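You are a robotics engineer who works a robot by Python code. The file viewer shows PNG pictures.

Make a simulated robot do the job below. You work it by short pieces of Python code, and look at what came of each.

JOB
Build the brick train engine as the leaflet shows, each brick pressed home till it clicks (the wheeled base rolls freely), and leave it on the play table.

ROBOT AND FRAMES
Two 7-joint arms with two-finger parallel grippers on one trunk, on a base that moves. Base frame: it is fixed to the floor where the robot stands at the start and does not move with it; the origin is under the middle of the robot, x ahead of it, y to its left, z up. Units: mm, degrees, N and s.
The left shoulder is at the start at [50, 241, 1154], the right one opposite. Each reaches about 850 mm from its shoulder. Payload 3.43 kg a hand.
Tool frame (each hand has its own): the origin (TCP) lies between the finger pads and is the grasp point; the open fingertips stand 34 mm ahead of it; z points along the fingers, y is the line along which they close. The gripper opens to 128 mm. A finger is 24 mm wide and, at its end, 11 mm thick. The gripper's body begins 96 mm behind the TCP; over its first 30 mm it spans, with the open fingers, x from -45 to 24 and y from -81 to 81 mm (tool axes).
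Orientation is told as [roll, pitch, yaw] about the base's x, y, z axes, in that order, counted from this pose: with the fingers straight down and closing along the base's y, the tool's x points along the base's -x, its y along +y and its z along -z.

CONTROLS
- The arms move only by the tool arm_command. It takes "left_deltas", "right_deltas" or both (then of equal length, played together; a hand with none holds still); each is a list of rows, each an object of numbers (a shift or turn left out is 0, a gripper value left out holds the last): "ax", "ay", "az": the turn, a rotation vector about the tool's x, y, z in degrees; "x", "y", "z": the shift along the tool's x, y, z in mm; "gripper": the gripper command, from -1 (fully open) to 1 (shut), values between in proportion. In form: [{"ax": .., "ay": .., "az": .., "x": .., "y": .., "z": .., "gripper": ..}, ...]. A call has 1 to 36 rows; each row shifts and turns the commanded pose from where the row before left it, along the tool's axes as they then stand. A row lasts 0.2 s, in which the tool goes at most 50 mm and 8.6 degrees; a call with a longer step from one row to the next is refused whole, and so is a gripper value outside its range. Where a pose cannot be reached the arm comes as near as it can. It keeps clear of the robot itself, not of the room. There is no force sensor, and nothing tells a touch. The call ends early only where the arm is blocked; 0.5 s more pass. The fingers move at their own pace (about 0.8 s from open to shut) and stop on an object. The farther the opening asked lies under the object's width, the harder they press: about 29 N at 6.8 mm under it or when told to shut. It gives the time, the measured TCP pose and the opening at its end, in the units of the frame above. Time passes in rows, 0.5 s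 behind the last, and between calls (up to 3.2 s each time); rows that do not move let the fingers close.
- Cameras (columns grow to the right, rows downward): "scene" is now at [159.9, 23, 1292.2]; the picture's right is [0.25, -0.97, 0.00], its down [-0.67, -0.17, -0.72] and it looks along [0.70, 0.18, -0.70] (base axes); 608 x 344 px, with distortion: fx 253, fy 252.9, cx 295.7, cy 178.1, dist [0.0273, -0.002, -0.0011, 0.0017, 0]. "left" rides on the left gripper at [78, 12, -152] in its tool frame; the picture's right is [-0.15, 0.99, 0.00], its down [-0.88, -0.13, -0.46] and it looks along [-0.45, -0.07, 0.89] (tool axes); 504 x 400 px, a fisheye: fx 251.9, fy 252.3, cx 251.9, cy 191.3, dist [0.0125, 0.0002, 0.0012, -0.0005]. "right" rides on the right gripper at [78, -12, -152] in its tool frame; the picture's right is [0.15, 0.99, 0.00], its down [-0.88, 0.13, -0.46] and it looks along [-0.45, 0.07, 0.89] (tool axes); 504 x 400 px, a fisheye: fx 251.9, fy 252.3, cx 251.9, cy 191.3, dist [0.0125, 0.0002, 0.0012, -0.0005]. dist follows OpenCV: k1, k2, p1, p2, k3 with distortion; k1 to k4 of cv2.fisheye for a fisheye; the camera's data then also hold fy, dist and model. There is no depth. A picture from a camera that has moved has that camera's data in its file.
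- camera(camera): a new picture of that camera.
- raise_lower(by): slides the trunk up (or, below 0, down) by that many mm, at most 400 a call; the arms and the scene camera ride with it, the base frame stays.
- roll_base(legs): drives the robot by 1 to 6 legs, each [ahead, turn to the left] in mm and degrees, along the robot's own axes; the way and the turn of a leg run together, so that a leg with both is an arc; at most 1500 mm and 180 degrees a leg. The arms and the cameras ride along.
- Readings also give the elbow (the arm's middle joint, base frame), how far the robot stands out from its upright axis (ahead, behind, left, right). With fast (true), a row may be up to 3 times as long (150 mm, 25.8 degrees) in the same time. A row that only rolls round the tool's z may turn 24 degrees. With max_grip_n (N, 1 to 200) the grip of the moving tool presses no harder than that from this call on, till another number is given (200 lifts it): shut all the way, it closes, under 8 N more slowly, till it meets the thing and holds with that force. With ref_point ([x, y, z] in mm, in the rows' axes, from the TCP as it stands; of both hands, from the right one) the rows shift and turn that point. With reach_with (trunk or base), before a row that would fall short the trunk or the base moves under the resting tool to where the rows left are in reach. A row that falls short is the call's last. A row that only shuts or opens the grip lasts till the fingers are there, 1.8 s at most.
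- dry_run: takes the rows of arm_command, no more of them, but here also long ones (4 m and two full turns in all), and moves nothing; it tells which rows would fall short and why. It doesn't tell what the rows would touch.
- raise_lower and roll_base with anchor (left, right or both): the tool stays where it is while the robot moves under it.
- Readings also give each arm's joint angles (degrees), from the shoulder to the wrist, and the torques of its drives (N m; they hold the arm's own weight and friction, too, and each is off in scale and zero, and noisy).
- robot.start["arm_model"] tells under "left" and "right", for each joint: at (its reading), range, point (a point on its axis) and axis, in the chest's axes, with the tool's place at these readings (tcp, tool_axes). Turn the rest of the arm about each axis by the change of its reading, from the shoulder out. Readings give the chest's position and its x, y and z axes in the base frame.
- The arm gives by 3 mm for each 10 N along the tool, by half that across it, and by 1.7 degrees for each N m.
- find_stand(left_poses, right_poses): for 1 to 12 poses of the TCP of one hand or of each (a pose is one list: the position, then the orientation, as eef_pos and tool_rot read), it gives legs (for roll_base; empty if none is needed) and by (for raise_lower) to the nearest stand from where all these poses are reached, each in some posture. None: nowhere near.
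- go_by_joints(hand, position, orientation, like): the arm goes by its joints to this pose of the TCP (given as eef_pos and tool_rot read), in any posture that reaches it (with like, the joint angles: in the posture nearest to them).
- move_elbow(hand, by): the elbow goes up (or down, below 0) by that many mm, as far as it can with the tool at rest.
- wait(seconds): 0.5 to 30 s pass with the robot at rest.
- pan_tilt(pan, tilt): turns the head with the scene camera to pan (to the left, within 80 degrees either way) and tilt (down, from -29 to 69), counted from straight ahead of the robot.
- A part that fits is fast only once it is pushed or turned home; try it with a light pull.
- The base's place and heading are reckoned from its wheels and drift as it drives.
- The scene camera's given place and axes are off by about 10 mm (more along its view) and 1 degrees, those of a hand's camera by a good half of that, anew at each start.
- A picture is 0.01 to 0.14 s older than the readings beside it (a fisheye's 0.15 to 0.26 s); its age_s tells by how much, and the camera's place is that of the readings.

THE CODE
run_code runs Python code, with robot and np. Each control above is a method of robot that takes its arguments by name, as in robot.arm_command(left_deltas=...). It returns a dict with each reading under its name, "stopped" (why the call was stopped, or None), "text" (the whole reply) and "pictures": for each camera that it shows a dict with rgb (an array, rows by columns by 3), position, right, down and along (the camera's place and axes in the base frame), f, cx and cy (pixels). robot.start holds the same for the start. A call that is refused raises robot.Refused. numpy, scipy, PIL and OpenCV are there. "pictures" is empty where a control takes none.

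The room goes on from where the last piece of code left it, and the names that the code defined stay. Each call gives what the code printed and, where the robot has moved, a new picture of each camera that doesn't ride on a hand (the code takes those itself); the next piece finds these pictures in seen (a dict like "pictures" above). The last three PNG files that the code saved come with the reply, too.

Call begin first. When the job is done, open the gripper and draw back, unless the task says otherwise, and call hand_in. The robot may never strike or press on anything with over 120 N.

Request:
begin()

```text
The code runs in /workdir/runs/start0.
time: 0.0
left_eef_pos: [497.9, 178.7, 1037.0]
left_tool_rot: [-0.1, 0.0, 0.0]
left_width: 127.8
left_joint angles: [87.3, 31.8, -63.8, 87.5, 86.4, -114.6, 54.4]
left_joint torques: [13.52, 0.61, 4.95, 0.84, -0.02, -0.03, 0.13]
left_elbow: [323.2, 389.7, 1151.3]
right_eef_pos: [391.8, -265.1, 1092.2]
right_tool_rot: [0.0, 0.0, 0.0]
right_width: 128.2
right_joint angles: [-18.6, 141.0, 30.0, 109.6, -43.9, 76.8, -143.6]
right_joint torques: [7.47, 4.47, 4.46, -4.13, -0.09, 0.08, 0.04]
right_elbow: [146.0, -427.4, 1383.0]
trunk travel left (down, up): [-325.0, 76.0]
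robot x, y, heading: [-0.9, -1.1, -0.2]
stands out: [546.0, 280.0, 462.0, 502.0]
chest position: [0.9, -0.4, 1153.2]
chest axes: [[1.0, 0.0, 0.0], [0.0, 1.0, 0.0], [0.0, 0.0, 1.0]]
head pan, tilt: [14.3, 44.1]
at 0 s; pictures: scene
```

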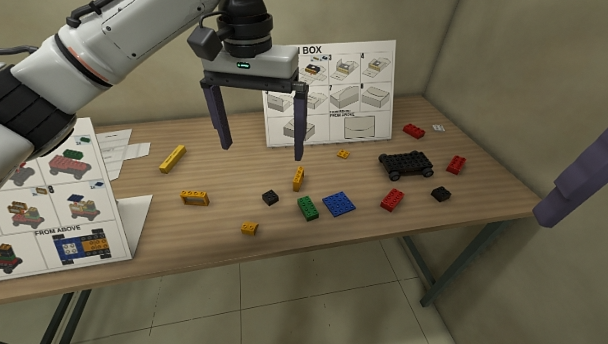

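```python
import numpy as np, cv2, json
from PIL import Image
print({k:(v if k!='pictures' else None) for k,v in robot.start.items() if k not in('text',)})
def save(p,name,scale=2):
    im=Image.fromarray(p['rgb']); im=im.resize((im.width*scale,im.height*scale),Image.LANCZOS); im.save(name)
for c in ['left','right','scene']:
    r=robot.camera(camera=c); p=r['pictures'][c]; save(p,c+'.png')
    print({k:v for k,v in p.items() if k!='rgb'})
```

```text
{'stopped': None, 'time': 0.0, 'left_eef_pos': [497.9, 178.7, 1037.0], 'left_tool_rot': [-0.1, 0.0, 0.0], 'left_width': 127.8, 'left_joint angles': [87.3, 31.8, -63.8, 87.5, 86.4, -114.6, 54.4], 'left_joint torques': [13.52, 0.61, 4.95, 0.84, -0.02, -0.03, 0.13], 'left_elbow': [323.2, 389.7, 1151.3], 'right_eef_pos': [391.8, -265.1, 1092.2], 'right_tool_rot': [0.0, 0.0, 0.0], 'right_width': 128.2, 'right_joint angles': [-18.6, 141.0, 30.0, 109.6, -43.9, 76.8, -143.6], 'right_joint torques': [7.47, 4.47, 4.46, -4.13, -0.09, 0.08, 0.04], 'right_elbow': [146.0, -427.4, 1383.0], 'trunk travel left (down, up)': [-325.0, 76.0], 'robot x, y, heading': [-0.9, -1.1, -0.2], 'stands out': [546.0, 280.0, 462.0, 502.0], 'chest position': [0.9, -0.4, 1153.2], 'chest axes': [[1.0, 0.0, 0.0], [0.0, 1.0, 0.0], [0.0, 0.0, 1.0]], 'head pan, tilt': [14.3, 44.1], 'pictures': None, 'arm_model': {'left': {'at': [87.33, 31.78, -63.8, 87.48, 86.37, -114.63, 54.44], 'range': [[-66.0, 170.0], [-23.0, 147.0], [-147.0, 147.0], [2.0, 144.0], [-164.0, 164.0], [-115.0, 115.0], [-172.0, 172.0]], 'point': [[50.0, 176.8, 0.0], [50.0, 241.2, 0.0], [129.0, 290.1, -3.7], [323.1, 389.2, -3.9], [390.4, 329.4, 35.0], [498.4, 178.7, 120.0], [498.4, 178.7, 65.0]], 'axis': [[0.0, -1.0, 0.0], [0.0465, 0.0, 0.9989], [-0.8492, -0.5266, 0.0396], [0.1905, -0.3753, -0.9071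], [-0.5294, 0.7389, -0.4169], [-0.813, -0.5823, 0.0004], [0.0003, 0.0002, 1.0]], 'slides': [False, False, False, False, False, False, False], 'tcp': [498.4, 178.6, -116.0], 'tool_axes': [[-1.0, -0.0008, 0.0003], [-0.0008, 1.0, -0.0002], [-0.0003, -0.0002, -1.0]]}, 'right': {'at': [-18.62, 141.04, 29.98, 109.63, -43.9, 76.82, -143.65], 'range': [[-66.0, 170.0], [-23.0, 147.0], [-147.0, 147.0], [2.0, 144.0], [-164.0, 164.0], [-115.0, 115.0], [-172.0, 172.0]], 'point': [[50.0, -176.7, 0.0], [50.0, -241.1, 0.0], [73.1, -299.6, 68.5], [145.4, -428.3, 228.9], [231.6, -382.1, 221.0], [391.5, -264.4, 174.6], [391.5, -264.3, 119.6]], 'axis': [[0.0, -1.0, 0.0], [-0.9476, 0.0, 0.3193], [0.2483, -0.6288, 0.7369], [-0.2996, 0.6736, 0.6757], [0.7842, 0.5772, -0.2277], [-0.5927, 0.8054, 0.0007], [-0.0001, 0.0008, -1.0]], 'slides': [False, False, False, False, False, False, False], 'tcp': [391.5, -264.2, -61.4], 'tool_axes': [[-1.0, 0.0001, 0.0001], [0.0001, 1.0, 0.0008], [-0.0001, 0.0008, -1.0]]}}}
{'position': array([ 421.8,  191.3, 1190.5]), 'right': array([ 1.466e-01,  9.892e-01, -2.000e-04]), 'down': array([ 0.8799, -0.1304,  0.457 ]), 'along': array([ 0.452 , -0.0672, -0.8895]), 'f': 251.9, 'cx': 251.9, 'cy': 191.3, 'fy': 252.3, 'dist': array([ 0.0125,  0.0002,  0.0012, -0.0005]), 'model': 'fisheye', 'age_s': 0.215}
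{'position': array([ 313.9, -275.8, 1243.4]), 'right': array([-0.1458,  0.9893,  0.0012]), 'down': array([0.8817, 0.1294, 0.4537]), 'along': array([ 0.4487,  0.0672, -0.8911]), 'f': 251.9, 'cx': 251.9, 'cy': 191.3, 'fy': 252.3, 'dist': array([ 0.0125,  0.0002,  0.0012, -0.0005]), 'model': 'fisheye', 'age_s': 0.204}
{'position': array([ 159.9,   23. , 1292.2]), 'right': array([ 0.2477, -0.9688,  0.    ]), 'down': array([-0.6748, -0.1725, -0.7176]), 'along': array([ 0.6952,  0.1777, -0.6965]), 'f': 253.0, 'cx': 295.7, 'cy': 178.1, 'fy': 252.9, 'dist': array([ 0.0273, -0.002 , -0.0011,  0.0017,  0.    ]), 'model': 'radial', 'age_s': 0.032}
at 0 s; pictures: left.png, right.png, scene.png
```

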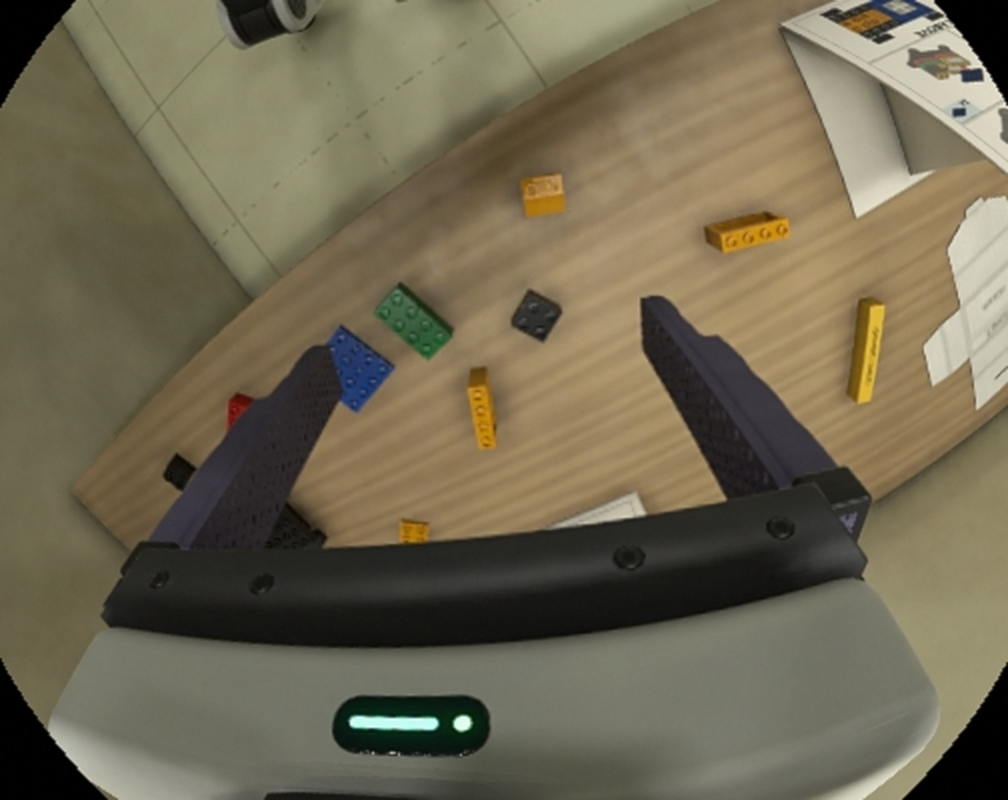

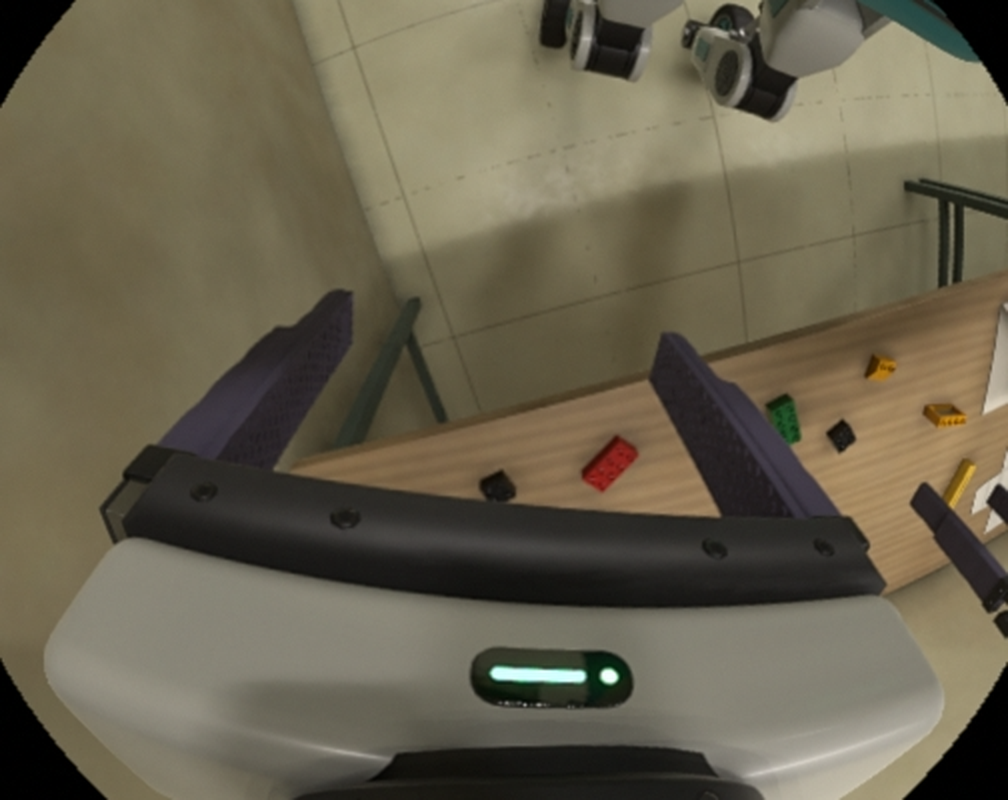

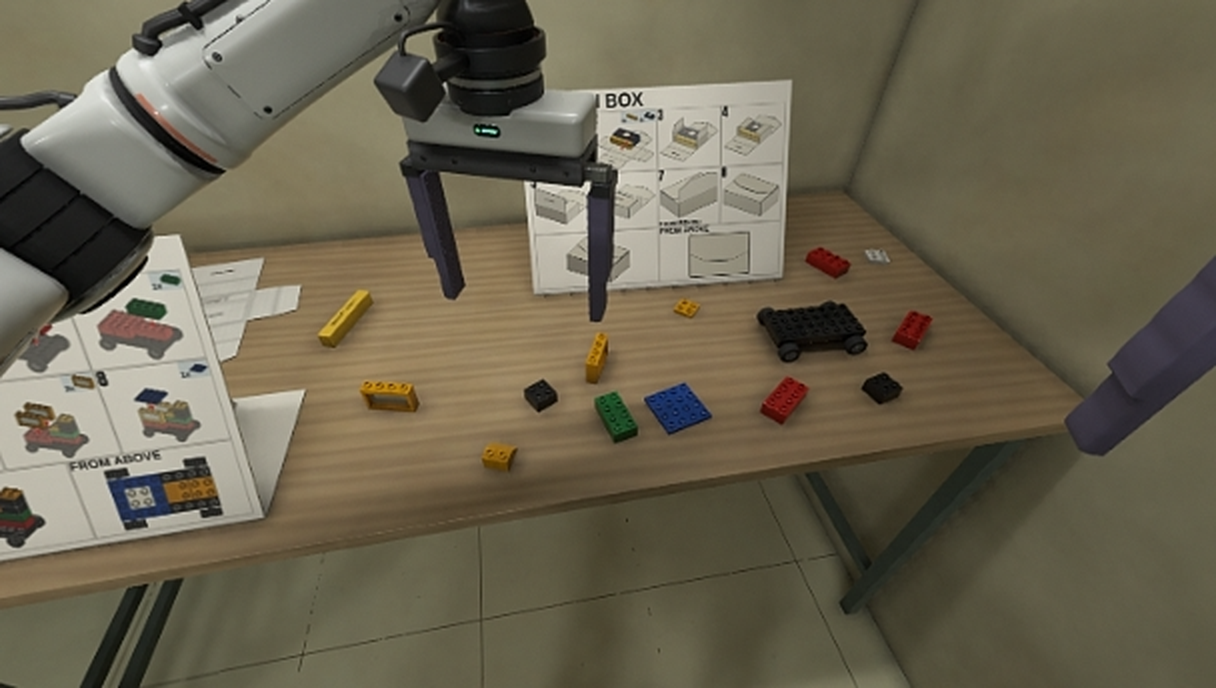

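```python
from scipy.spatial.transform import Rotation as Rot
R0=np.diag([-1.,1,-1])
def rpy2R(rpy): return Rot.from_euler('xyz',rpy,degrees=True).as_matrix()@R0
def R2rpy(R): return Rot.from_matrix(R@R0).as_euler('xyz',degrees=True)
def Kof(p): return np.array([[p['f'],0,p['cx']],[0,p['fy'],p['cy']],[0,0,1.]])
def Rc(p):
    M=np.array([p['right'],p['down'],p['along']]).T
    U,_,V=np.linalg.svd(M); return U@V
def rays(p,uv):
    uv=np.array(uv,float).reshape(-1,1,2)
    if p['model']=='fisheye': n=cv2.fisheye.undistortPoints(uv,Kof(p),np.array(p['dist'],float))
    else: n=cv2.undistortPoints(uv,Kof(p),np.array(p['dist'],float))
    n=n.reshape(-1,2); d=np.c_[n,np.ones(len(n))]@Rc(p).T
    return d/np.linalg.norm(d,axis=1)[:,None]
def proj(p,X):
    X=np.array(X,float).reshape(-1,3); Xc=(X-p['position'])@Rc(p)
    if p['model']=='fisheye':
        r=np.hypot(Xc[:,0],Xc[:,1])+1e-12; th=np.arctan2(r,Xc[:,2]); k=p['dist']
        td=th*(1+k[0]*th**2+k[1]*th**4+k[2]*th**6+k[3]*th**8)
        return np.c_[p['f']*td*Xc[:,0]/r+p['cx'],p['fy']*td*Xc[:,1]/r+p['cy']]
    uv,_=cv2.projectPoints(Xc,np.zeros(3),np.zeros(3),Kof(p),np.array(p['dist'],float)); return uv.reshape(-1,2)
def onz(p,uv,z):
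    d=rays(p,uv); t=(z-p['position'][2])/d[:,2]; return p['position']+d*t[:,None]
def tri(ps,uvs):
    A=np.zeros((3,3));b=np.zeros(3)
    for p,uv in zip(ps,uvs):
        d=rays(p,uv)[0]; M=np.eye(3)-np.outer(d,d); A+=M; b+=M@p['position']
    X=np.linalg.solve(A,b); return X,[np.round(proj(p,X)[0]-uv,1) for p,uv in zip(ps,uvs)]
def cam(c): return robot.camera(camera=c)['pictures'][c]
L0=cam('left');Rr0=cam('right');S0=cam('scene')
print(tri([L0,Rr0,S0],[(536/2,314/2),(842/2,434/2),(540/2,390/2)]))
print(tri([L0,Rr0,S0],[(412/2,318/2),(785/2,418/2),(616/2,411/2)]))
print(tri([L0,Rr0,S0],[(543/2,185/2),(882/2,366/2),(498/2,452/2)]))
r=robot.pan_tilt(pan=50,tilt=40)
print(r.keys())
```

```text
(array([560.87116584, 195.4463633 , 798.22940377]), [array([-1.2, -0.7]), array([0.6, 4.7]), array([-0.5,  4. ])])
(array([548.96639115,  92.77658712, 799.17589437]), [array([-1.4, -0.3]), array([0.7, 5.2]), array([-0.7,  4.6])])
(array([459.76362372, 213.66406102, 795.65797854]), [array([-1.5,  0.9]), array([0.9, 3.7]), array([-0.8,  4.2])])
dict_keys(['stopped', 'text', 'time', 'left_eef_pos', 'left_tool_rot', 'left_width', 'left_joint angles', 'left_joint torques', 'left_elbow', 'right_eef_pos', 'right_tool_rot', 'right_width', 'right_joint angles', 'right_joint torques', 'right_elbow', 'trunk travel left (down, up)', 'robot x, y, heading', 'stands out', 'chest position', 'chest axes', 'head pan, tilt', 'pictures'])
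at 1 s; pictures: scene
```

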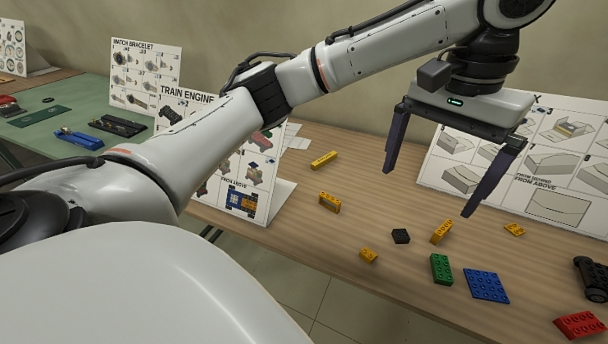

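```python
S1=cam('scene'); save(S1,'s1.png')
for z in (775,):
    print(onz(S0,[(131,260),(152,195),(0,279),(267,146),(392,139),(541,212),(424,95),(0,302)],z))
    print(onz(S1,[(266,226),(298,183),(190,197)],z))
print(tri([S0,S1],[(91,118),(285,100)]))
print(tri([L0,S0],[(782/2,25/2),(131,260)]))
print(tri([L0,S0],[(857/2,216/2),(152,195)]))
```

```text
[[ 337.84797267  439.97399753  775.        ]
 [ 514.43735966  518.70147351  775.        ]
 [ 240.18435746  665.54583559  775.        ]
 [ 802.82699184  287.34874866  775.        ]
 [ 947.06399107 -119.9434952   775.        ]
 [ 709.23632852 -473.34392138  775.        ]
 [1317.60041331 -257.25312533  775.        ]
 [ 206.01308338  618.39948436  775.        ]]
[[348.43883087 453.55914519 775.        ]
 [524.7030381  530.67462709 775.        ]
 [239.20677465 687.81488243 775.        ]]
(array([ 496.0169855 ,  540.06623371, 1034.17643123]), [array([-7.7, -6.7]), array([2.3, 6.4])])
(array([333.98498789, 434.26072995, 785.59517505]), [array([-1.2,  0.4]), array([-1.2, -0.2])])
(array([502.29046997, 503.64820182, 793.00048715]), [array([-0.8,  0.2]), array([-0.7, -0.2])])
at 1 s; pictures: s1.png
```

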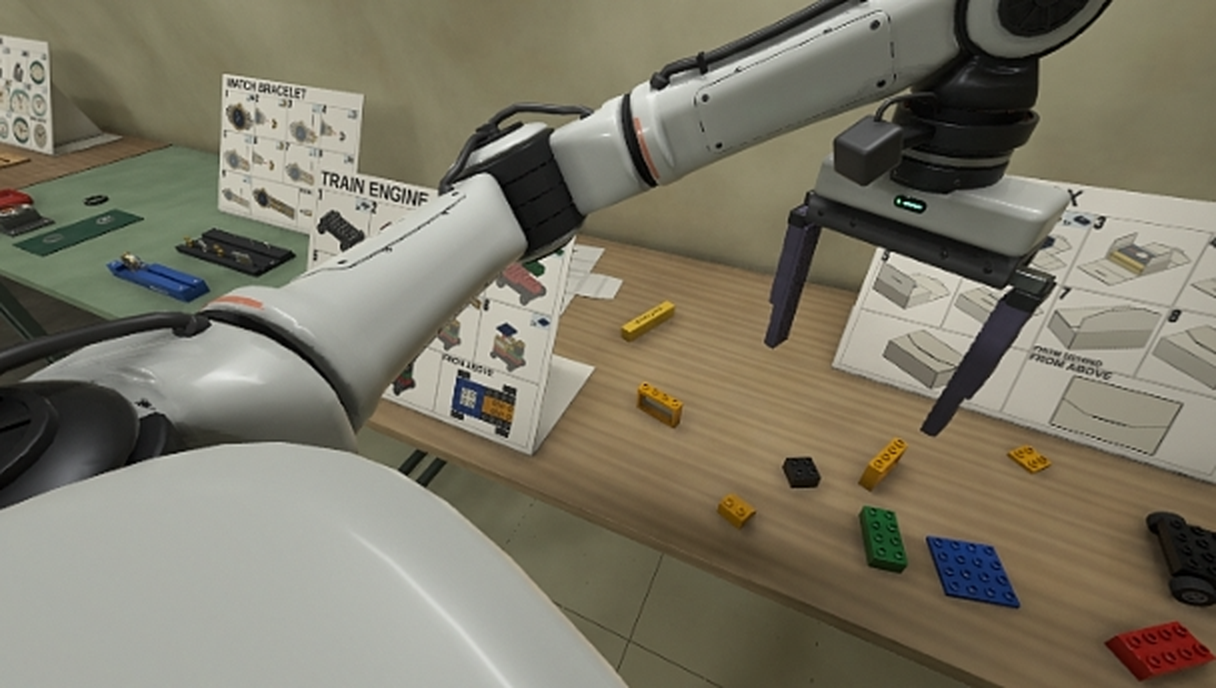

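```python
ST={}
def upd(r):
    ST.update({k:v for k,v in r.items() if k not in('pictures','text')}); return r
upd(robot.wait(seconds=0.5))
def pose(h): return np.array(ST[h+'_eef_pos'],float), rpy2R(ST[h+'_tool_rot'])
def mkrows(p0,R0_,way,step=40,astep=7.5,nmin=1):
    rows=[];p=np.array(p0,float);R=R0_.copy()
    for (p1,R1) in way:
        p1=np.array(p1,float); 
        if R1 is None: R1=R
        rv=Rot.from_matrix(R.T@R1).as_rotvec()
        n=int(max(nmin,np.ceil(np.linalg.norm(p1-p)/step),np.ceil(np.degrees(np.linalg.norm(rv))/astep)))
        dp=(p1-p)/n; dR=Rot.from_rotvec(rv/n).as_matrix(); a=np.degrees(rv/n)
        for i in range(n):
            d=R.T@dp; rows.append(dict(x=float(d[0]),y=float(d[1]),z=float(d[2]),ax=float(a[0]),ay=float(a[1]),az=float(a[2]))); R=R@dR
        p=p1
    return rows
def show(h=None):
    for hh in ([h] if h else ['left','right']):
        print(hh,ST[hh+'_eef_pos'],ST[hh+'_tool_rot'],'w',ST[hh+'_width'],'el',ST[hh+'_elbow'],'q',ST[hh+'_joint angles'])
def dry(h,way,**k):
    p,R=pose(h); rows=mkrows(p,R,way,**k); r=robot.dry_run(**{h+'_deltas':rows[:36]}); print(len(rows),r['text'][:900]); return r
def lookR(z,xhint):
    z=np.array(z,float);z/=np.linalg.norm(z);x=np.array(xhint,float);x-=z*(x@z);x/=np.linalg.norm(x);return np.array([x,np.cross(z,x),z]).T
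n=np.array([0.85,0.39,-0.34])
Rl=lookR(n,[0,0,1])
print(R2rpy(Rl))
r=robot.find_stand(left_poses=[[245,603,924]+list(R2rpy(Rl))]); print(r['text'])
robot.pan_tilt(pan=-60,tilt=30); save(cam('scene'),'a.png')
robot.pan_tilt(pan=80,tilt=30); save(cam('scene'),'b.png')
upd(robot.pan_tilt(pan=30,tilt=35));
```

```text
[   0.           70.020839   -155.35322915]
legs: []
by: 0.0
at 8 s; pictures: scene, a.png, b.png
```

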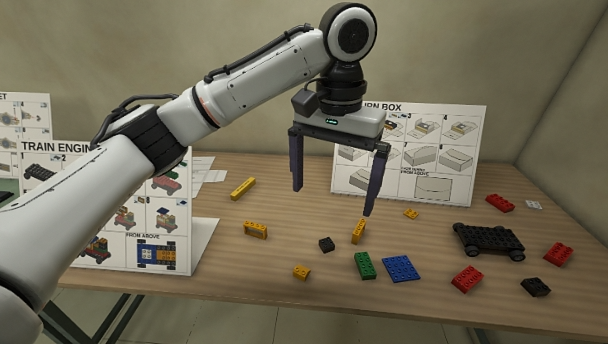

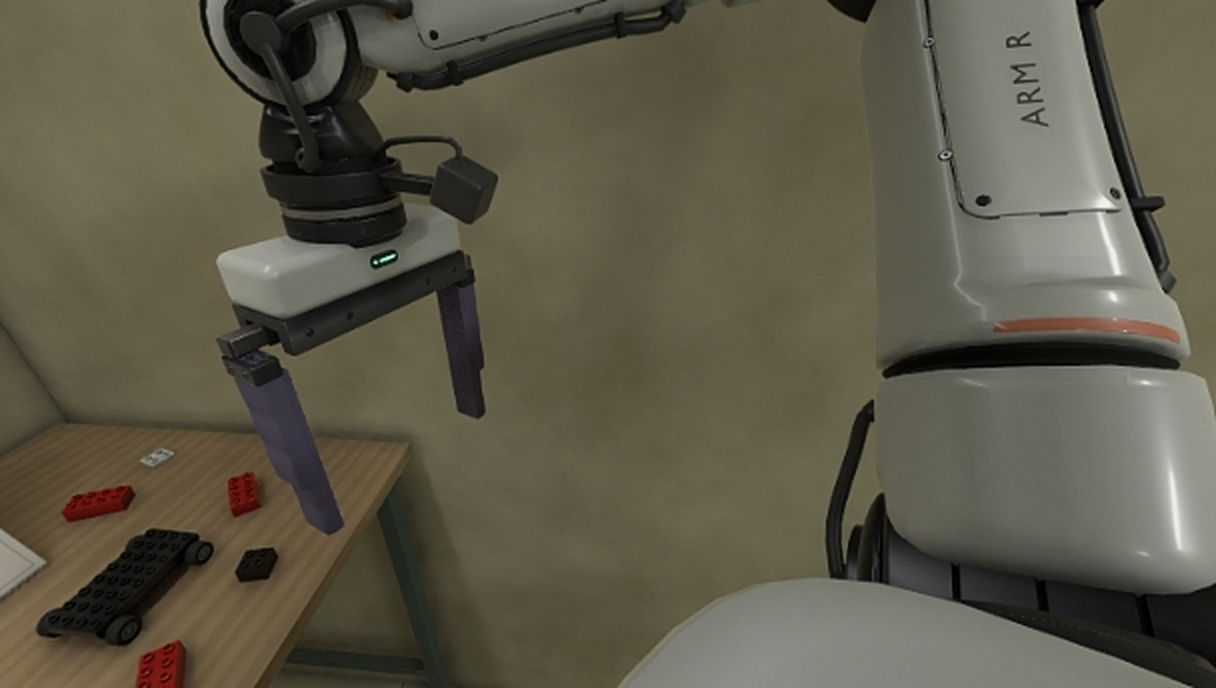

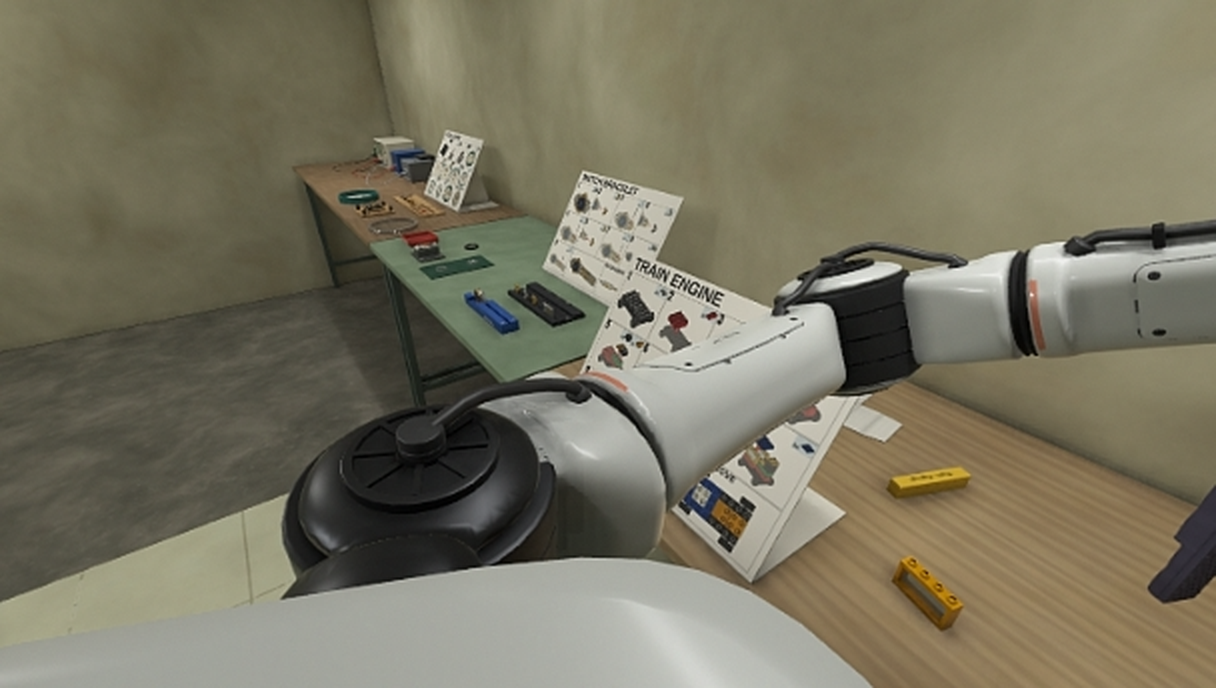

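```python
def mv(h,way,grip=None,step=40,astep=7.5,nmin=1,quiet=False,**k):
    if isinstance(way,tuple): way=[way]
    p,R=pose(h); rows=mkrows(p,R,way,step,astep,nmin)
    if grip is not None: rows[0]['gripper']=grip
    for i in range(0,len(rows),36):
        r=upd(robot.arm_command(**{h+'_deltas':rows[i:i+36]},**k))
        if r['stopped']: print('STOPPED',r['stopped']); break
    if not quiet:
        show(h)
    return r
r=upd(robot.raise_lower(by=60)); show()
r=upd(robot.move_elbow(hand='left',by=150)); print(r['text'])
r=mv('left',([400,200,1130],rpy2R([0,0,0]))); print(r['text'])
```

```text
left [498.4, 178.6, 1096.0] [-0.1, 0.0, 0.1] w 127.8 el [318.9, 385.3, 1210.0] q [87.3, 31.8, -63.8, 87.5, 86.3, -114.6, 54.4]
right [391.6, -264.4, 1152.9] [0.0, 0.1, 0.0] w 128.2 el [144.0, -431.0, 1442.2] q [-18.7, 140.9, 30.0, 109.7, -44.0, 76.8, -143.6]
time: 11.5
left_eef_pos: [498.4, 178.4, 1097.5]
left_tool_rot: [-0.1, 0.0, 0.1]
left_width: 127.8
left_joint angles: [124.6, 30.9, -119.2, 87.5, 119.8, -82.8, 47.0]
left_joint torques: [12.84, -0.75, 5.53, -3.03, -0.1, -0.1, 0.07]
left_elbow: [282.2, 385.0, 1361.0]
right_eef_pos: [391.0, -264.5, 1150.7]
right_tool_rot: [0.0, 0.0, 0.0]
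right_width: 128.2
right_joint angles: [-18.7, 140.9, 30.1, 109.6, -44.0, 76.9, -143.6]
right_joint torques: [7.79, 4.25, 4.44, -4.12, -0.08, 0.15, 0.0]
right_elbow: [144.0, -431.0, 1442.2]
trunk travel left (down, up): [-385.0, 16.0]
robot x, y, heading: [-0.9, -1.1, -0.2]
stands out: [547.0, 280.0, 459.0, 503.0]
chest position: [-0.1, -0.1, 1214.0]
chest axes: [[1.0, 0.0, 0.0001], [0.0, 1.0, 0.0002], [-0.0001, -0.0002, 1.0]]
head pan, tilt: [30.1, 34.9]
left [398.4, 198.1, 1131.0] [-0.1, -0.2, 0.1] w 127.8 el [219.5, 441.0, 1376.1] q [136.0, 43.7, -117.7, 109.9, 121.9, -86.0, 57.1]
time: 12.5
left_eef_pos: [398.4, 198.1, 1131.0]
left_tool_rot: [-0.1, -0.2, 0.1]
left_width: 127.8
left_joint angles: [136.0, 43.7, -117.7, 109.9, 121.9, -86.0, 57.1]
left_joint torques: [9.28, -3.13, 4.71, -3.18, 0.0, -0.03, 0.03]
left_elbow: [219.5, 441.0, 1376.1]
right_eef_pos: [391.2, -264.3, 1150.9]
right_tool_rot: [0.1, 0.0, 0.0]
right_width: 128.2
right_joint angles: [-18.6, 140.9, 30.1, 109.5, -43.9, 77.0, -143.7]
right_joint torques: [7.85, 5.16, 4.37, -3.96, -0.14, 0.05, 0.05]
right_elbow: [142.2, -429.0, 1441.4]
left joints allow a turn about the tool's z of: [240.0, -130.0]
trunk travel left (down, up): [-385.0, 16.0]
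robot x, y, heading: [-0.9, -1.1, -0.2]
stands out: [446.0, 280.0, 512.0, 503.0]
chest position: [-0.6, 0.4, 1212.5]
chest axes: [[1.0, 0.0, -0.0001], [0.0, 1.0, 0.0], [0.0001, 0.0, 1.0]]
head pan, tilt: [30.1, 34.9]
at 12 s; pictures: scene
```

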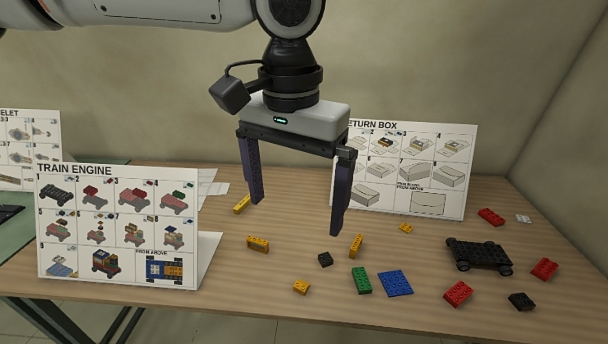

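```python
S2=cam('scene'); save(S2,'a.png',3)
r=upd(robot.roll_base(legs=[[0,25]])); print(r['text'])
upd(robot.pan_tilt(pan=30,tilt=35))
S3=cam('scene'); save(S3,'b.png',3)
```

```text
time: 14.4
left_eef_pos: [279.0, 348.1, 1131.5]
left_tool_rot: [0.0, 0.0, 24.7]
left_width: 127.8
left_joint angles: [135.8, 43.5, -117.6, 109.6, 122.0, -86.2, 57.0]
left_joint torques: [10.02, -2.83, 4.62, -2.41, -0.15, -0.02, 0.15]
left_elbow: [18.4, 494.8, 1378.5]
right_eef_pos: [466.5, -76.6, 1153.1]
right_tool_rot: [0.0, 0.0, 24.7]
right_width: 128.2
right_joint angles: [-18.7, 141.0, 30.2, 109.5, -43.9, 77.0, -143.6]
right_joint torques: [7.74, 4.22, 4.4, -3.94, -0.1, 0.1, 0.03]
right_elbow: [309.1, -327.5, 1441.7]
trunk travel left (down, up): [-384.0, 17.0]
robot x, y, heading: [0.0, -2.0, 24.9]
stands out: [447.0, 280.0, 512.0, 502.0]
chest position: [-0.7, 0.6, 1212.5]
chest axes: [[0.9085, 0.4178, 0.0], [-0.4178, 0.9085, -0.0002], [-0.0001, 0.0002, 1.0]]
head pan, tilt: [30.1, 35.0]
at 15 s; pictures: scene, a.png, b.png
```

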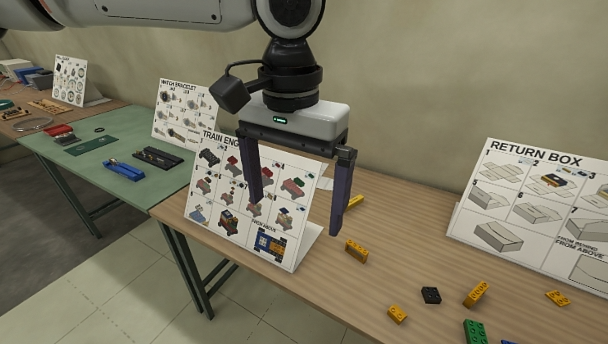

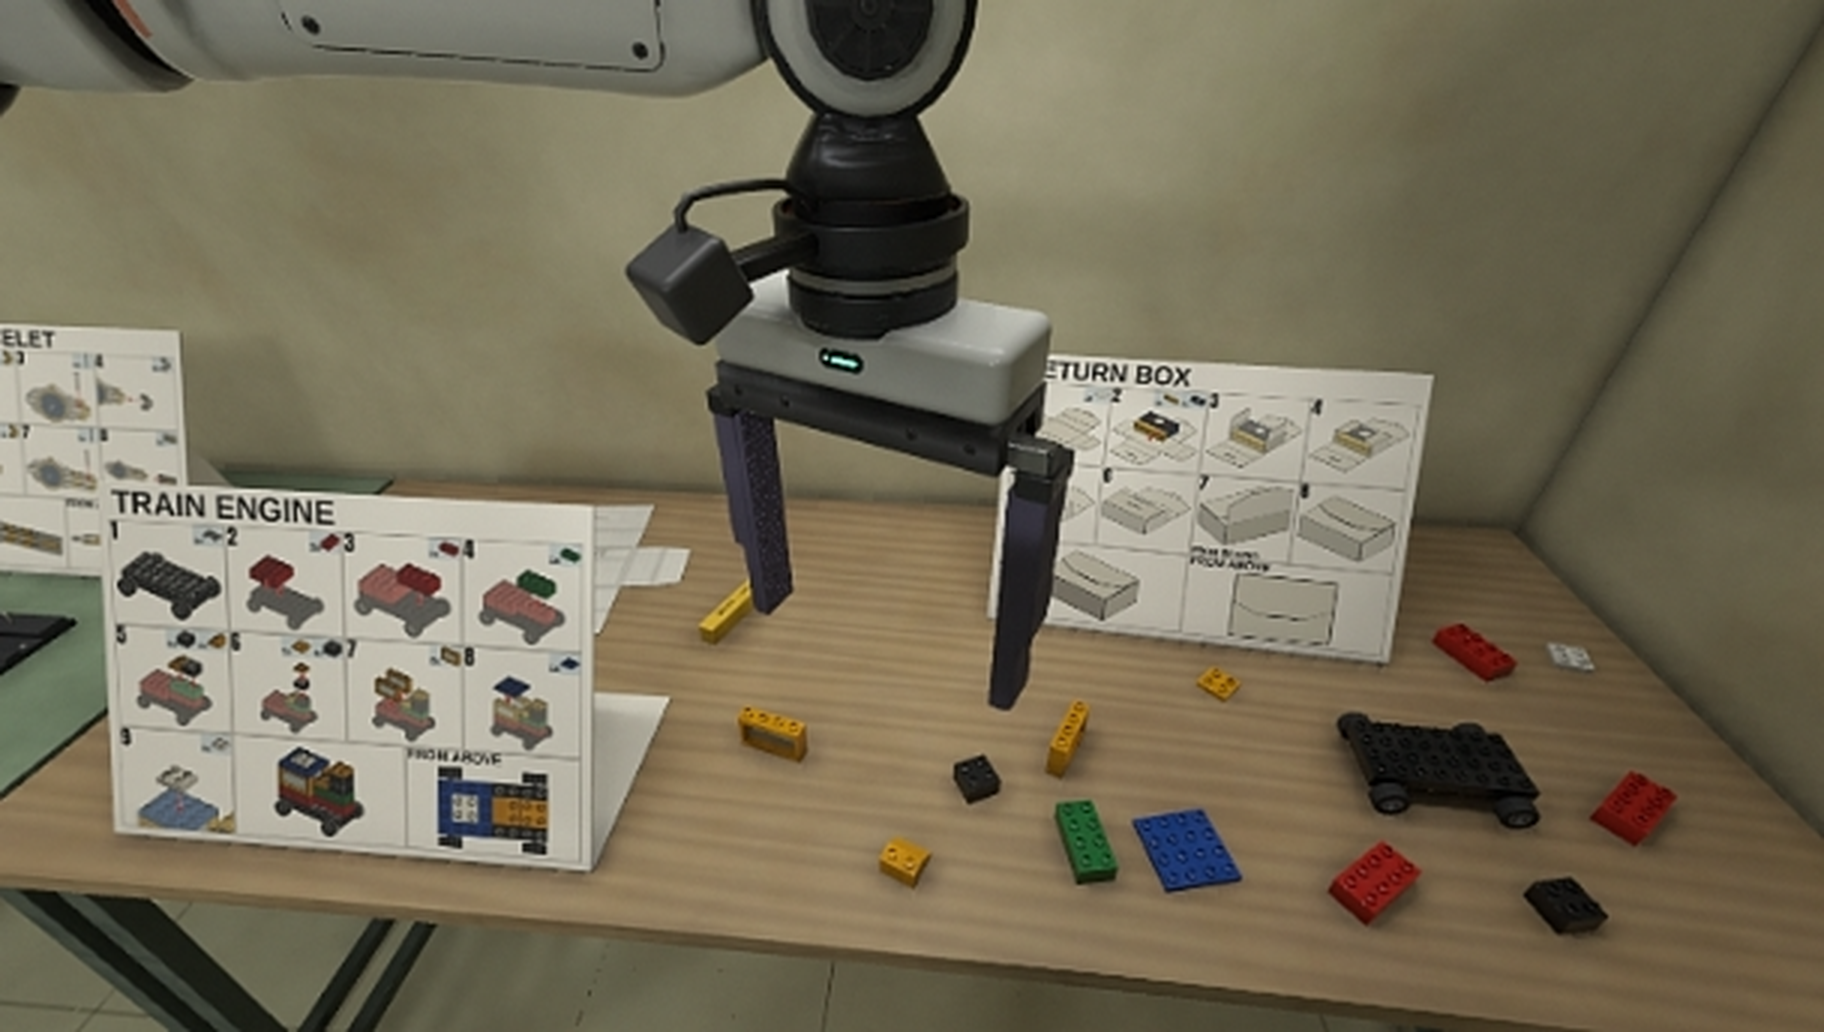

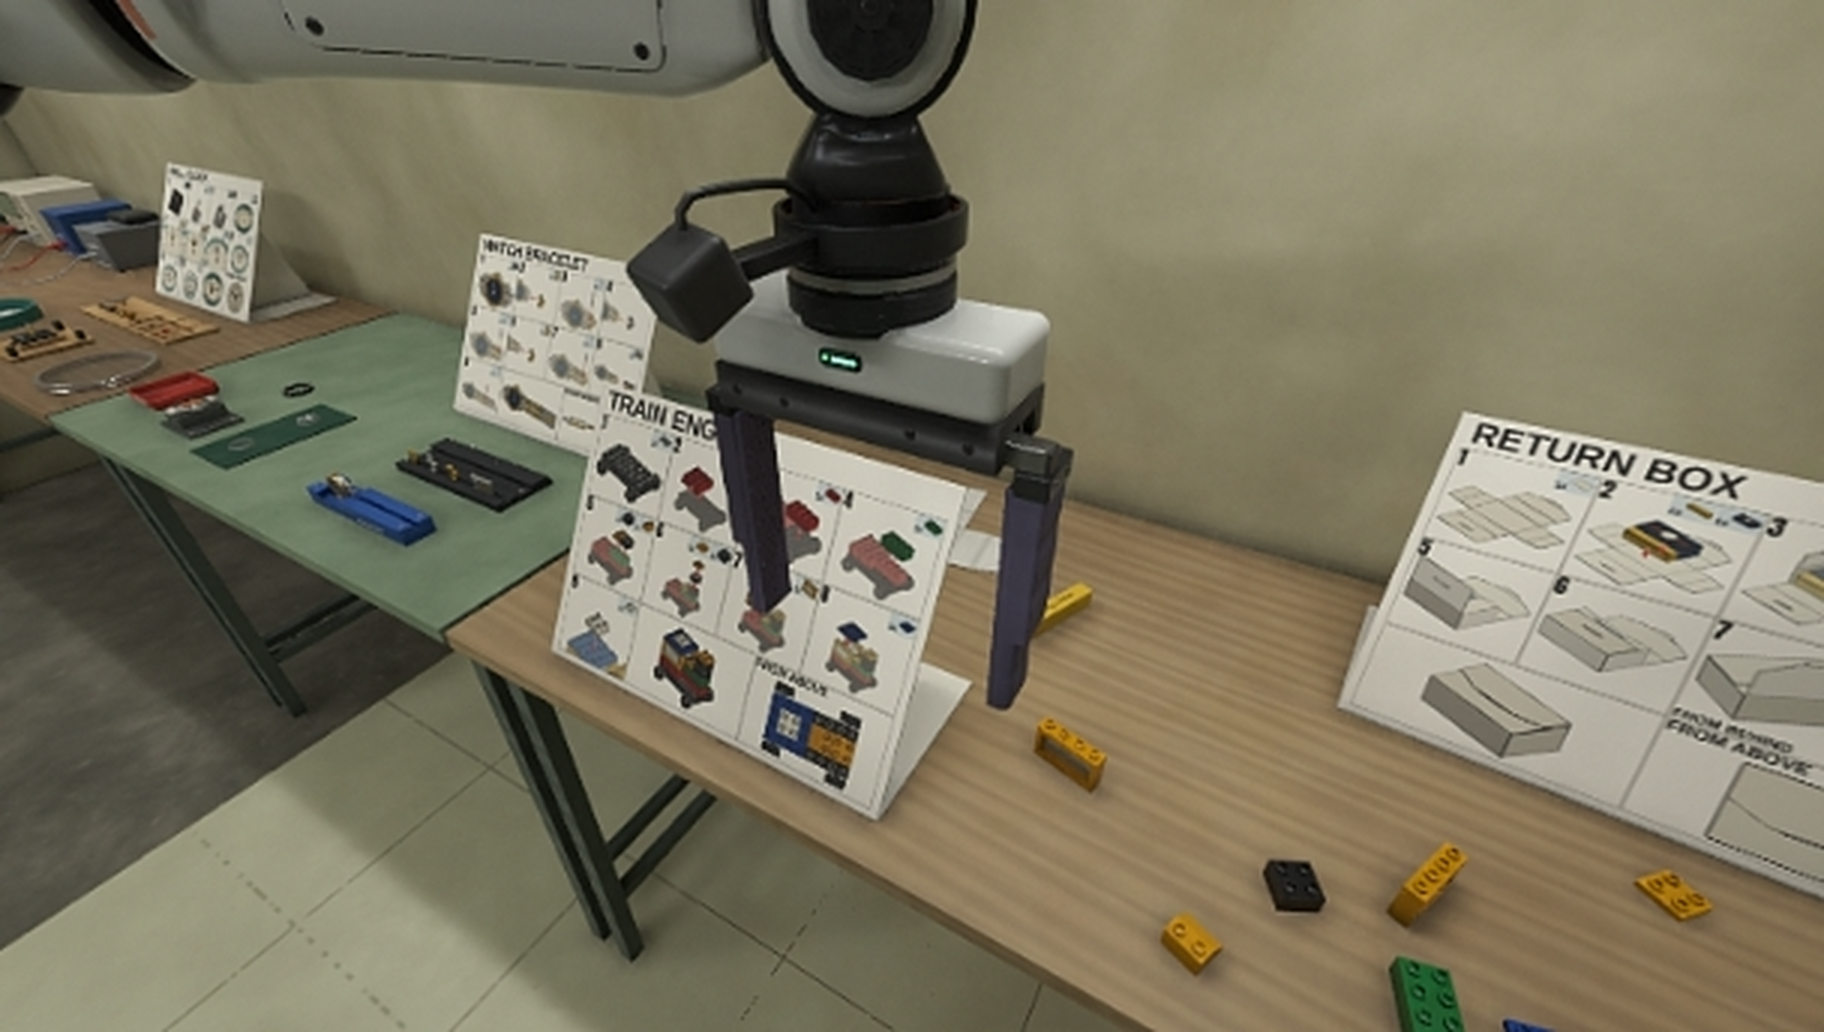

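```python
TH=24.8
Q=Rot.from_euler('z',TH,degrees=True).as_matrix()   # base = Q @ T
def toT(p):
    p=dict(p)
    for k in('position','right','down','along'): p[k]=Q.T@np.array(p[k])
    return p
def pose(h): return Q.T@np.array(ST[h+'_eef_pos'],float), Q.T@rpy2R(ST[h+'_tool_rot'])
def show(h=None):
    for hh in ([h] if h else ['left','right']):
        p,R=pose(hh); print(hh,p.round(1),R2rpy(R).round(1),'w',ST[hh+'_width'],'el',(Q.T@ST[hh+'_elbow']).round(),'q',np.round(ST[hh+'_joint angles']).astype(int).tolist(),'chest',round(ST['chest position'][2]))
def cam(c):
    r=robot.camera(camera=c); p=toT(r['pictures'][c]); p['name']=c
    if c!='scene':
        if c+'_eef_pos' in r: upd(r)
        p['tcp'],p['Rt']=pose(c)
    return p
S2t,S3t=toT(S2),toT(S3)
from scipy.optimize import least_squares
obs=[(S2t,[(116,832),(591,870),(594,506),(104,483)]),(S3t,[(553,652),(877,820),(966,487),None])]
def corners(x):
    x0,y0,yaw,W,H,lean=x; u=np.array([np.sin(yaw),-np.cos(yaw),0]); f=np.array([np.cos(yaw),np.sin(yaw),0]); v=f*np.sin(lean)+np.array([0,0,np.cos(lean)])
    a=np.array([x0,y0,782]); return np.array([a,a+W*u,a+W*u+H*v,a+H*v]),u,v
def res(x):
    C=corners(x)[0]; o=[]
    for p,uv in obs:
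        for c,q in zip(C,uv):
            if q: o+=list(proj(p,c)[0]-(np.array(q)/3-1/3))
    return o
s=least_squares(res,[490,650,0,400,280,0.3]); print(s.x,np.round(s.fun,1)); LC,Lu,Lv=corners(s.x); print(LC.round()); show()
print(robot.camera(camera='left').keys())
```

```text
[4.98753218e+02 6.70759654e+02 2.26281209e-03 4.11499884e+02
 2.98272287e+02 5.28769848e-01] [ 0.  -0.3 -0.8 -1.3  0.1 -0.2 -0.2 -1.  -0.3  1.5 -0.1  0.4  0.4  1.4]
[[ 499.  671.  782.]
 [ 500.  259.  782.]
 [ 650.  260. 1040.]
 [ 649.  671. 1040.]]
left [ 399.2  198.9 1131.5] [ 0.1 -0.1  0. ] w 127.8 el [ 224.  441. 1378.] q [136, 44, -118, 110, 122, -86, 57] chest 1212
right [ 391.4 -265.3 1153. ] [ 0.1  0.  -0.1] w 128.2 el [ 143. -427. 1442.] q [-19, 141, 30, 110, -44, 77, -144] chest 1212
dict_keys(['stopped', 'text', 'taken', 'pictures'])
at 15 s; pictures: none, as the robot has not moved
```

```python
Ln=np.array([-0.866,0,0.5])
def lp(u,v,d): return LC[0]+u*Lu+v*Lv+d*Ln
Rv=rpy2R([0,-60,0])
way=[([430,430,1120],Rv),(lp(206,220,90),Rv)]
r=dry('left',way)
```

```text
12 every row is in reach
at 15 s; pictures: scene
```

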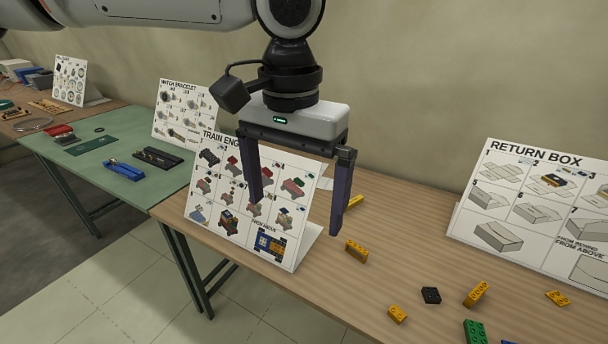

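```python
mv('left',way)
robot.wait(seconds=0.5)
def warp(p,o,u,v,W,H,s):
    # o: top-left corner; u: right; v: down; W,H mm; s px/mm
    a,b=np.meshgrid((np.arange(int(W*s))+.5)/s,(np.arange(int(H*s))+.5)/s)
    X=np.array(o)+a[...,None]*np.array(u)+b[...,None]*np.array(v)
    uv=proj(p,X.reshape(-1,3)).reshape(a.shape+(2,)).astype(np.float32)
    return cv2.remap(p['rgb'],uv[...,0],uv[...,1],cv2.INTER_CUBIC)
A1=cam('left'); save(A1,'a.png')
Image.fromarray(warp(A1,lp(-10,310,0),Lu,-Lv,430,320,4)).save('b.png')
```

```text
left [ 531.3  462.3 1015.3] [ -0.3 -59.9   0.2] w 127.8 el [  44.  551. 1191.] q [122, 95, -136, 115, 39, -28, 50] chest 1213
at 19 s; pictures: scene, a.png, b.png
```

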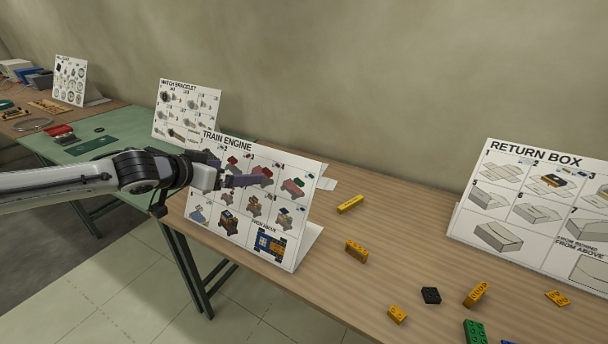

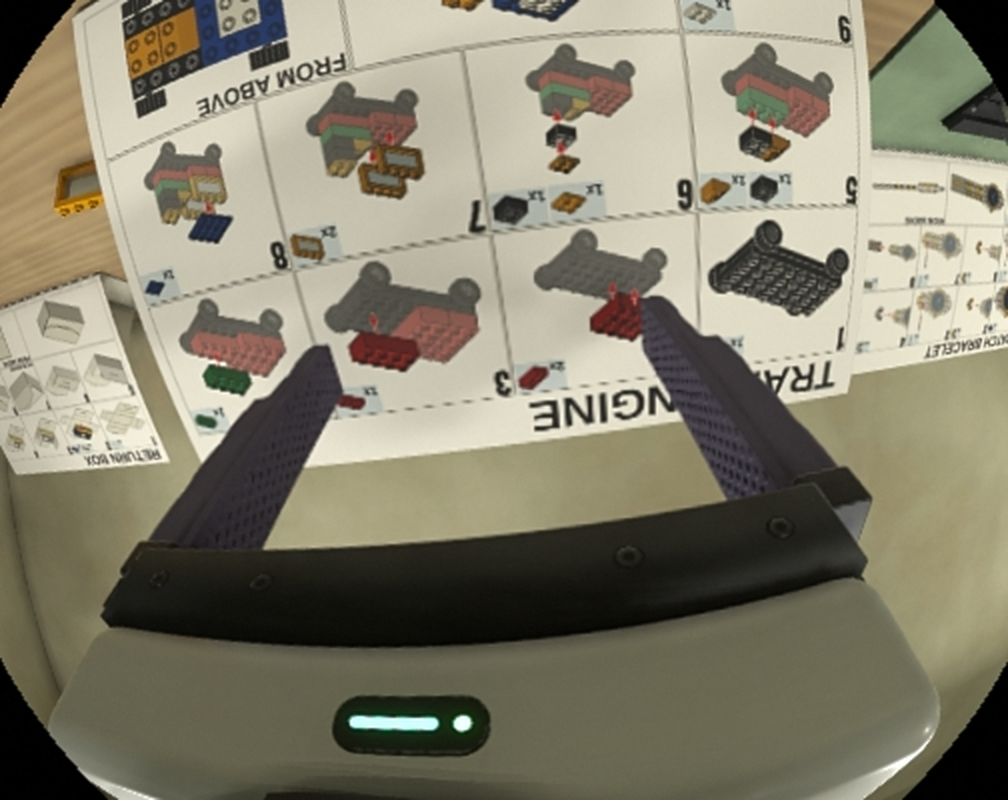

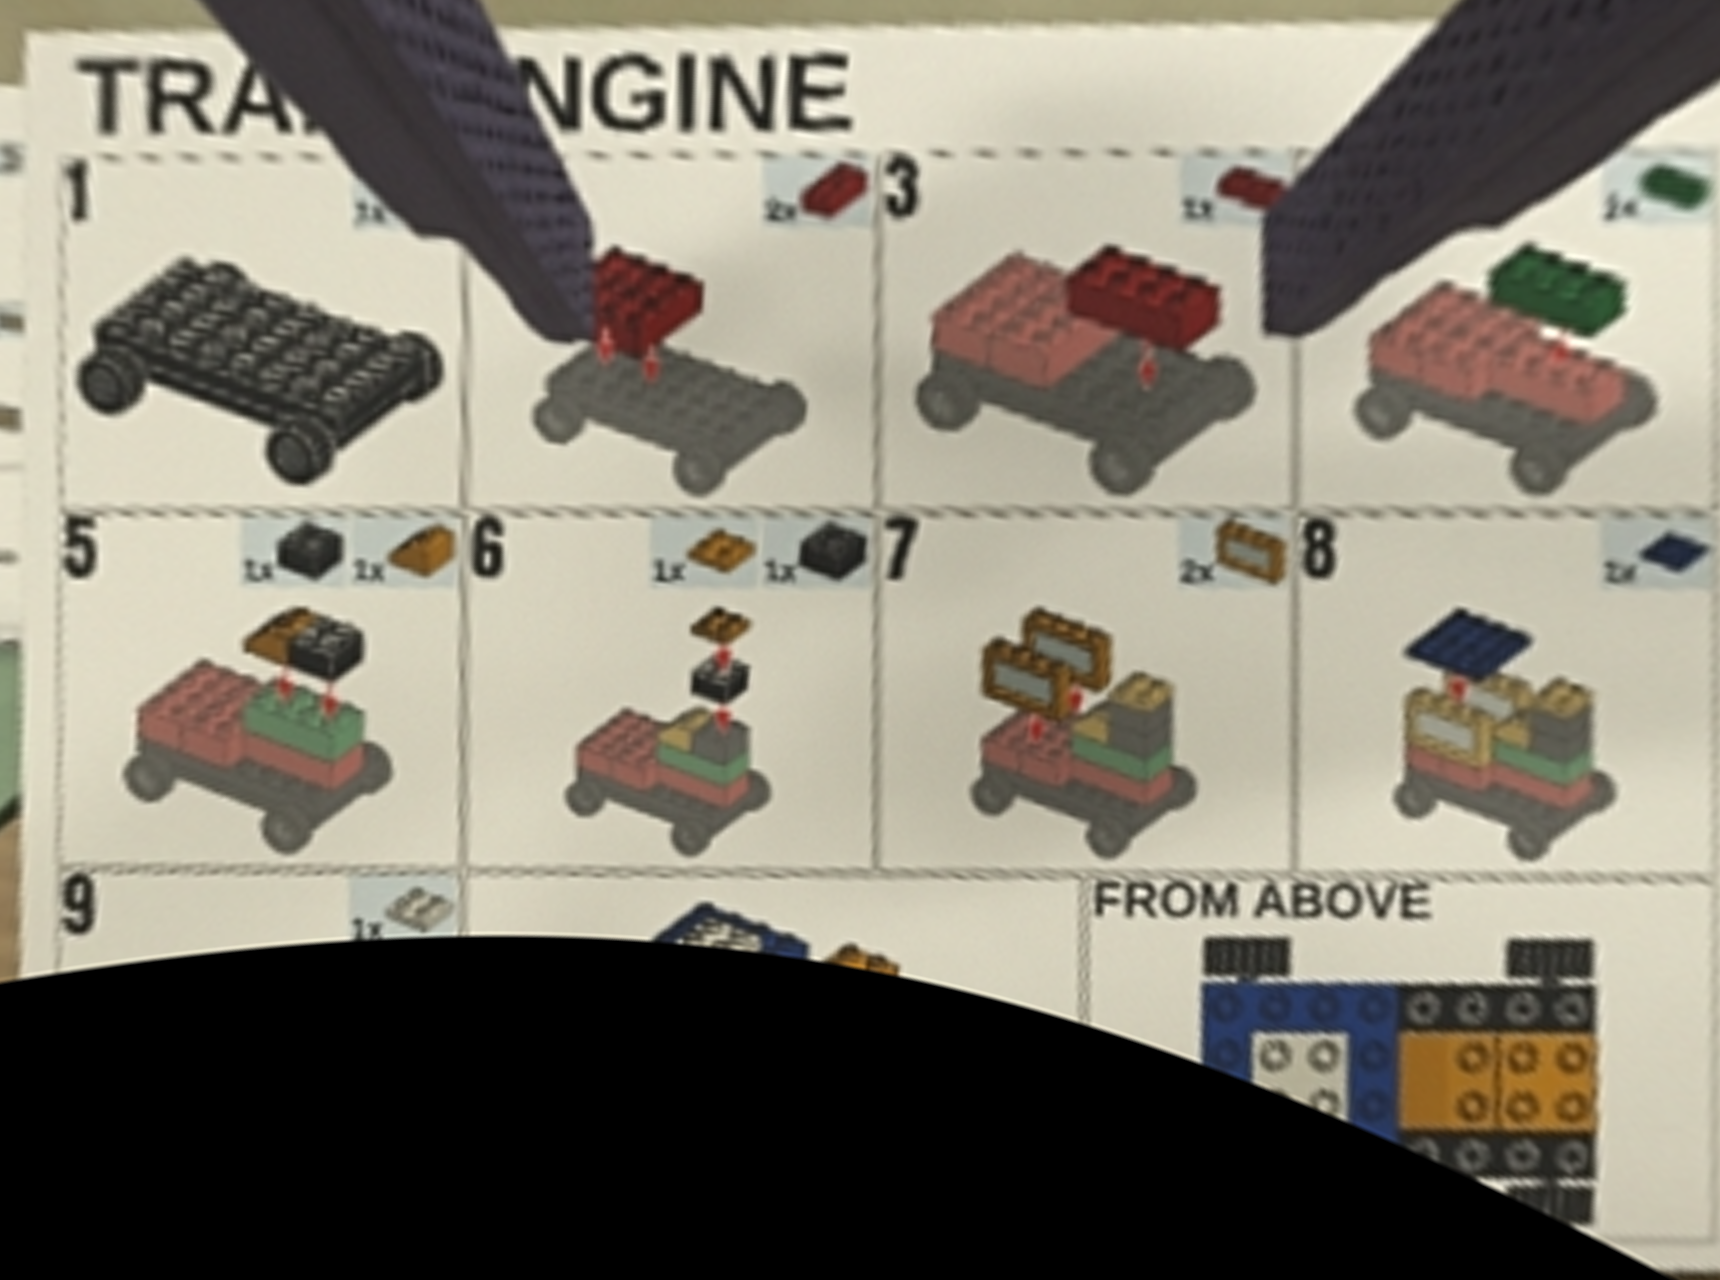

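```python
mv('left',(lp(150,275,75),Rv)); robot.wait(seconds=0.5); A2=cam('left')
Image.fromarray(warp(A2,lp(0,275,0),Lu,-Lv,320,190,5)).save('a.png')
mv('left',(lp(206,115,75),Rv)); robot.wait(seconds=0.5); A3=cam('left')
Image.fromarray(warp(A3,lp(0,110,0),Lu,-Lv,420,115,4.5)).save('b.png')
mv('left',(lp(300,215,75),Rv)); robot.wait(seconds=0.5); A4=cam('left')
Image.fromarray(warp(A4,lp(200,275,0),Lu,-Lv,220,190,6)).save('c.png')
```

```text
left [ 573.6  523.9 1056.8] [ -0.3 -59.9   0.2] w 127.8 el [  71.  552. 1211.] q [121, 90, -128, 99, 70, -25, 22] chest 1213
left [492.7 463.8 919.5] [  0.4 -60.2  -0.3] w 127.8 el [  54.  551. 1204.] q [108, 93, -143, 113, -16, -22, 103] chest 1218
left [ 543.6  372.2 1005.4] [ -0.1 -59.7   0.4] w 127.8 el [ 114.  543. 1217.] q [105, 82, -124, 122, 18, -40, 81] chest 1214
at 27 s; pictures: scene, a.png, b.png, c.png
```

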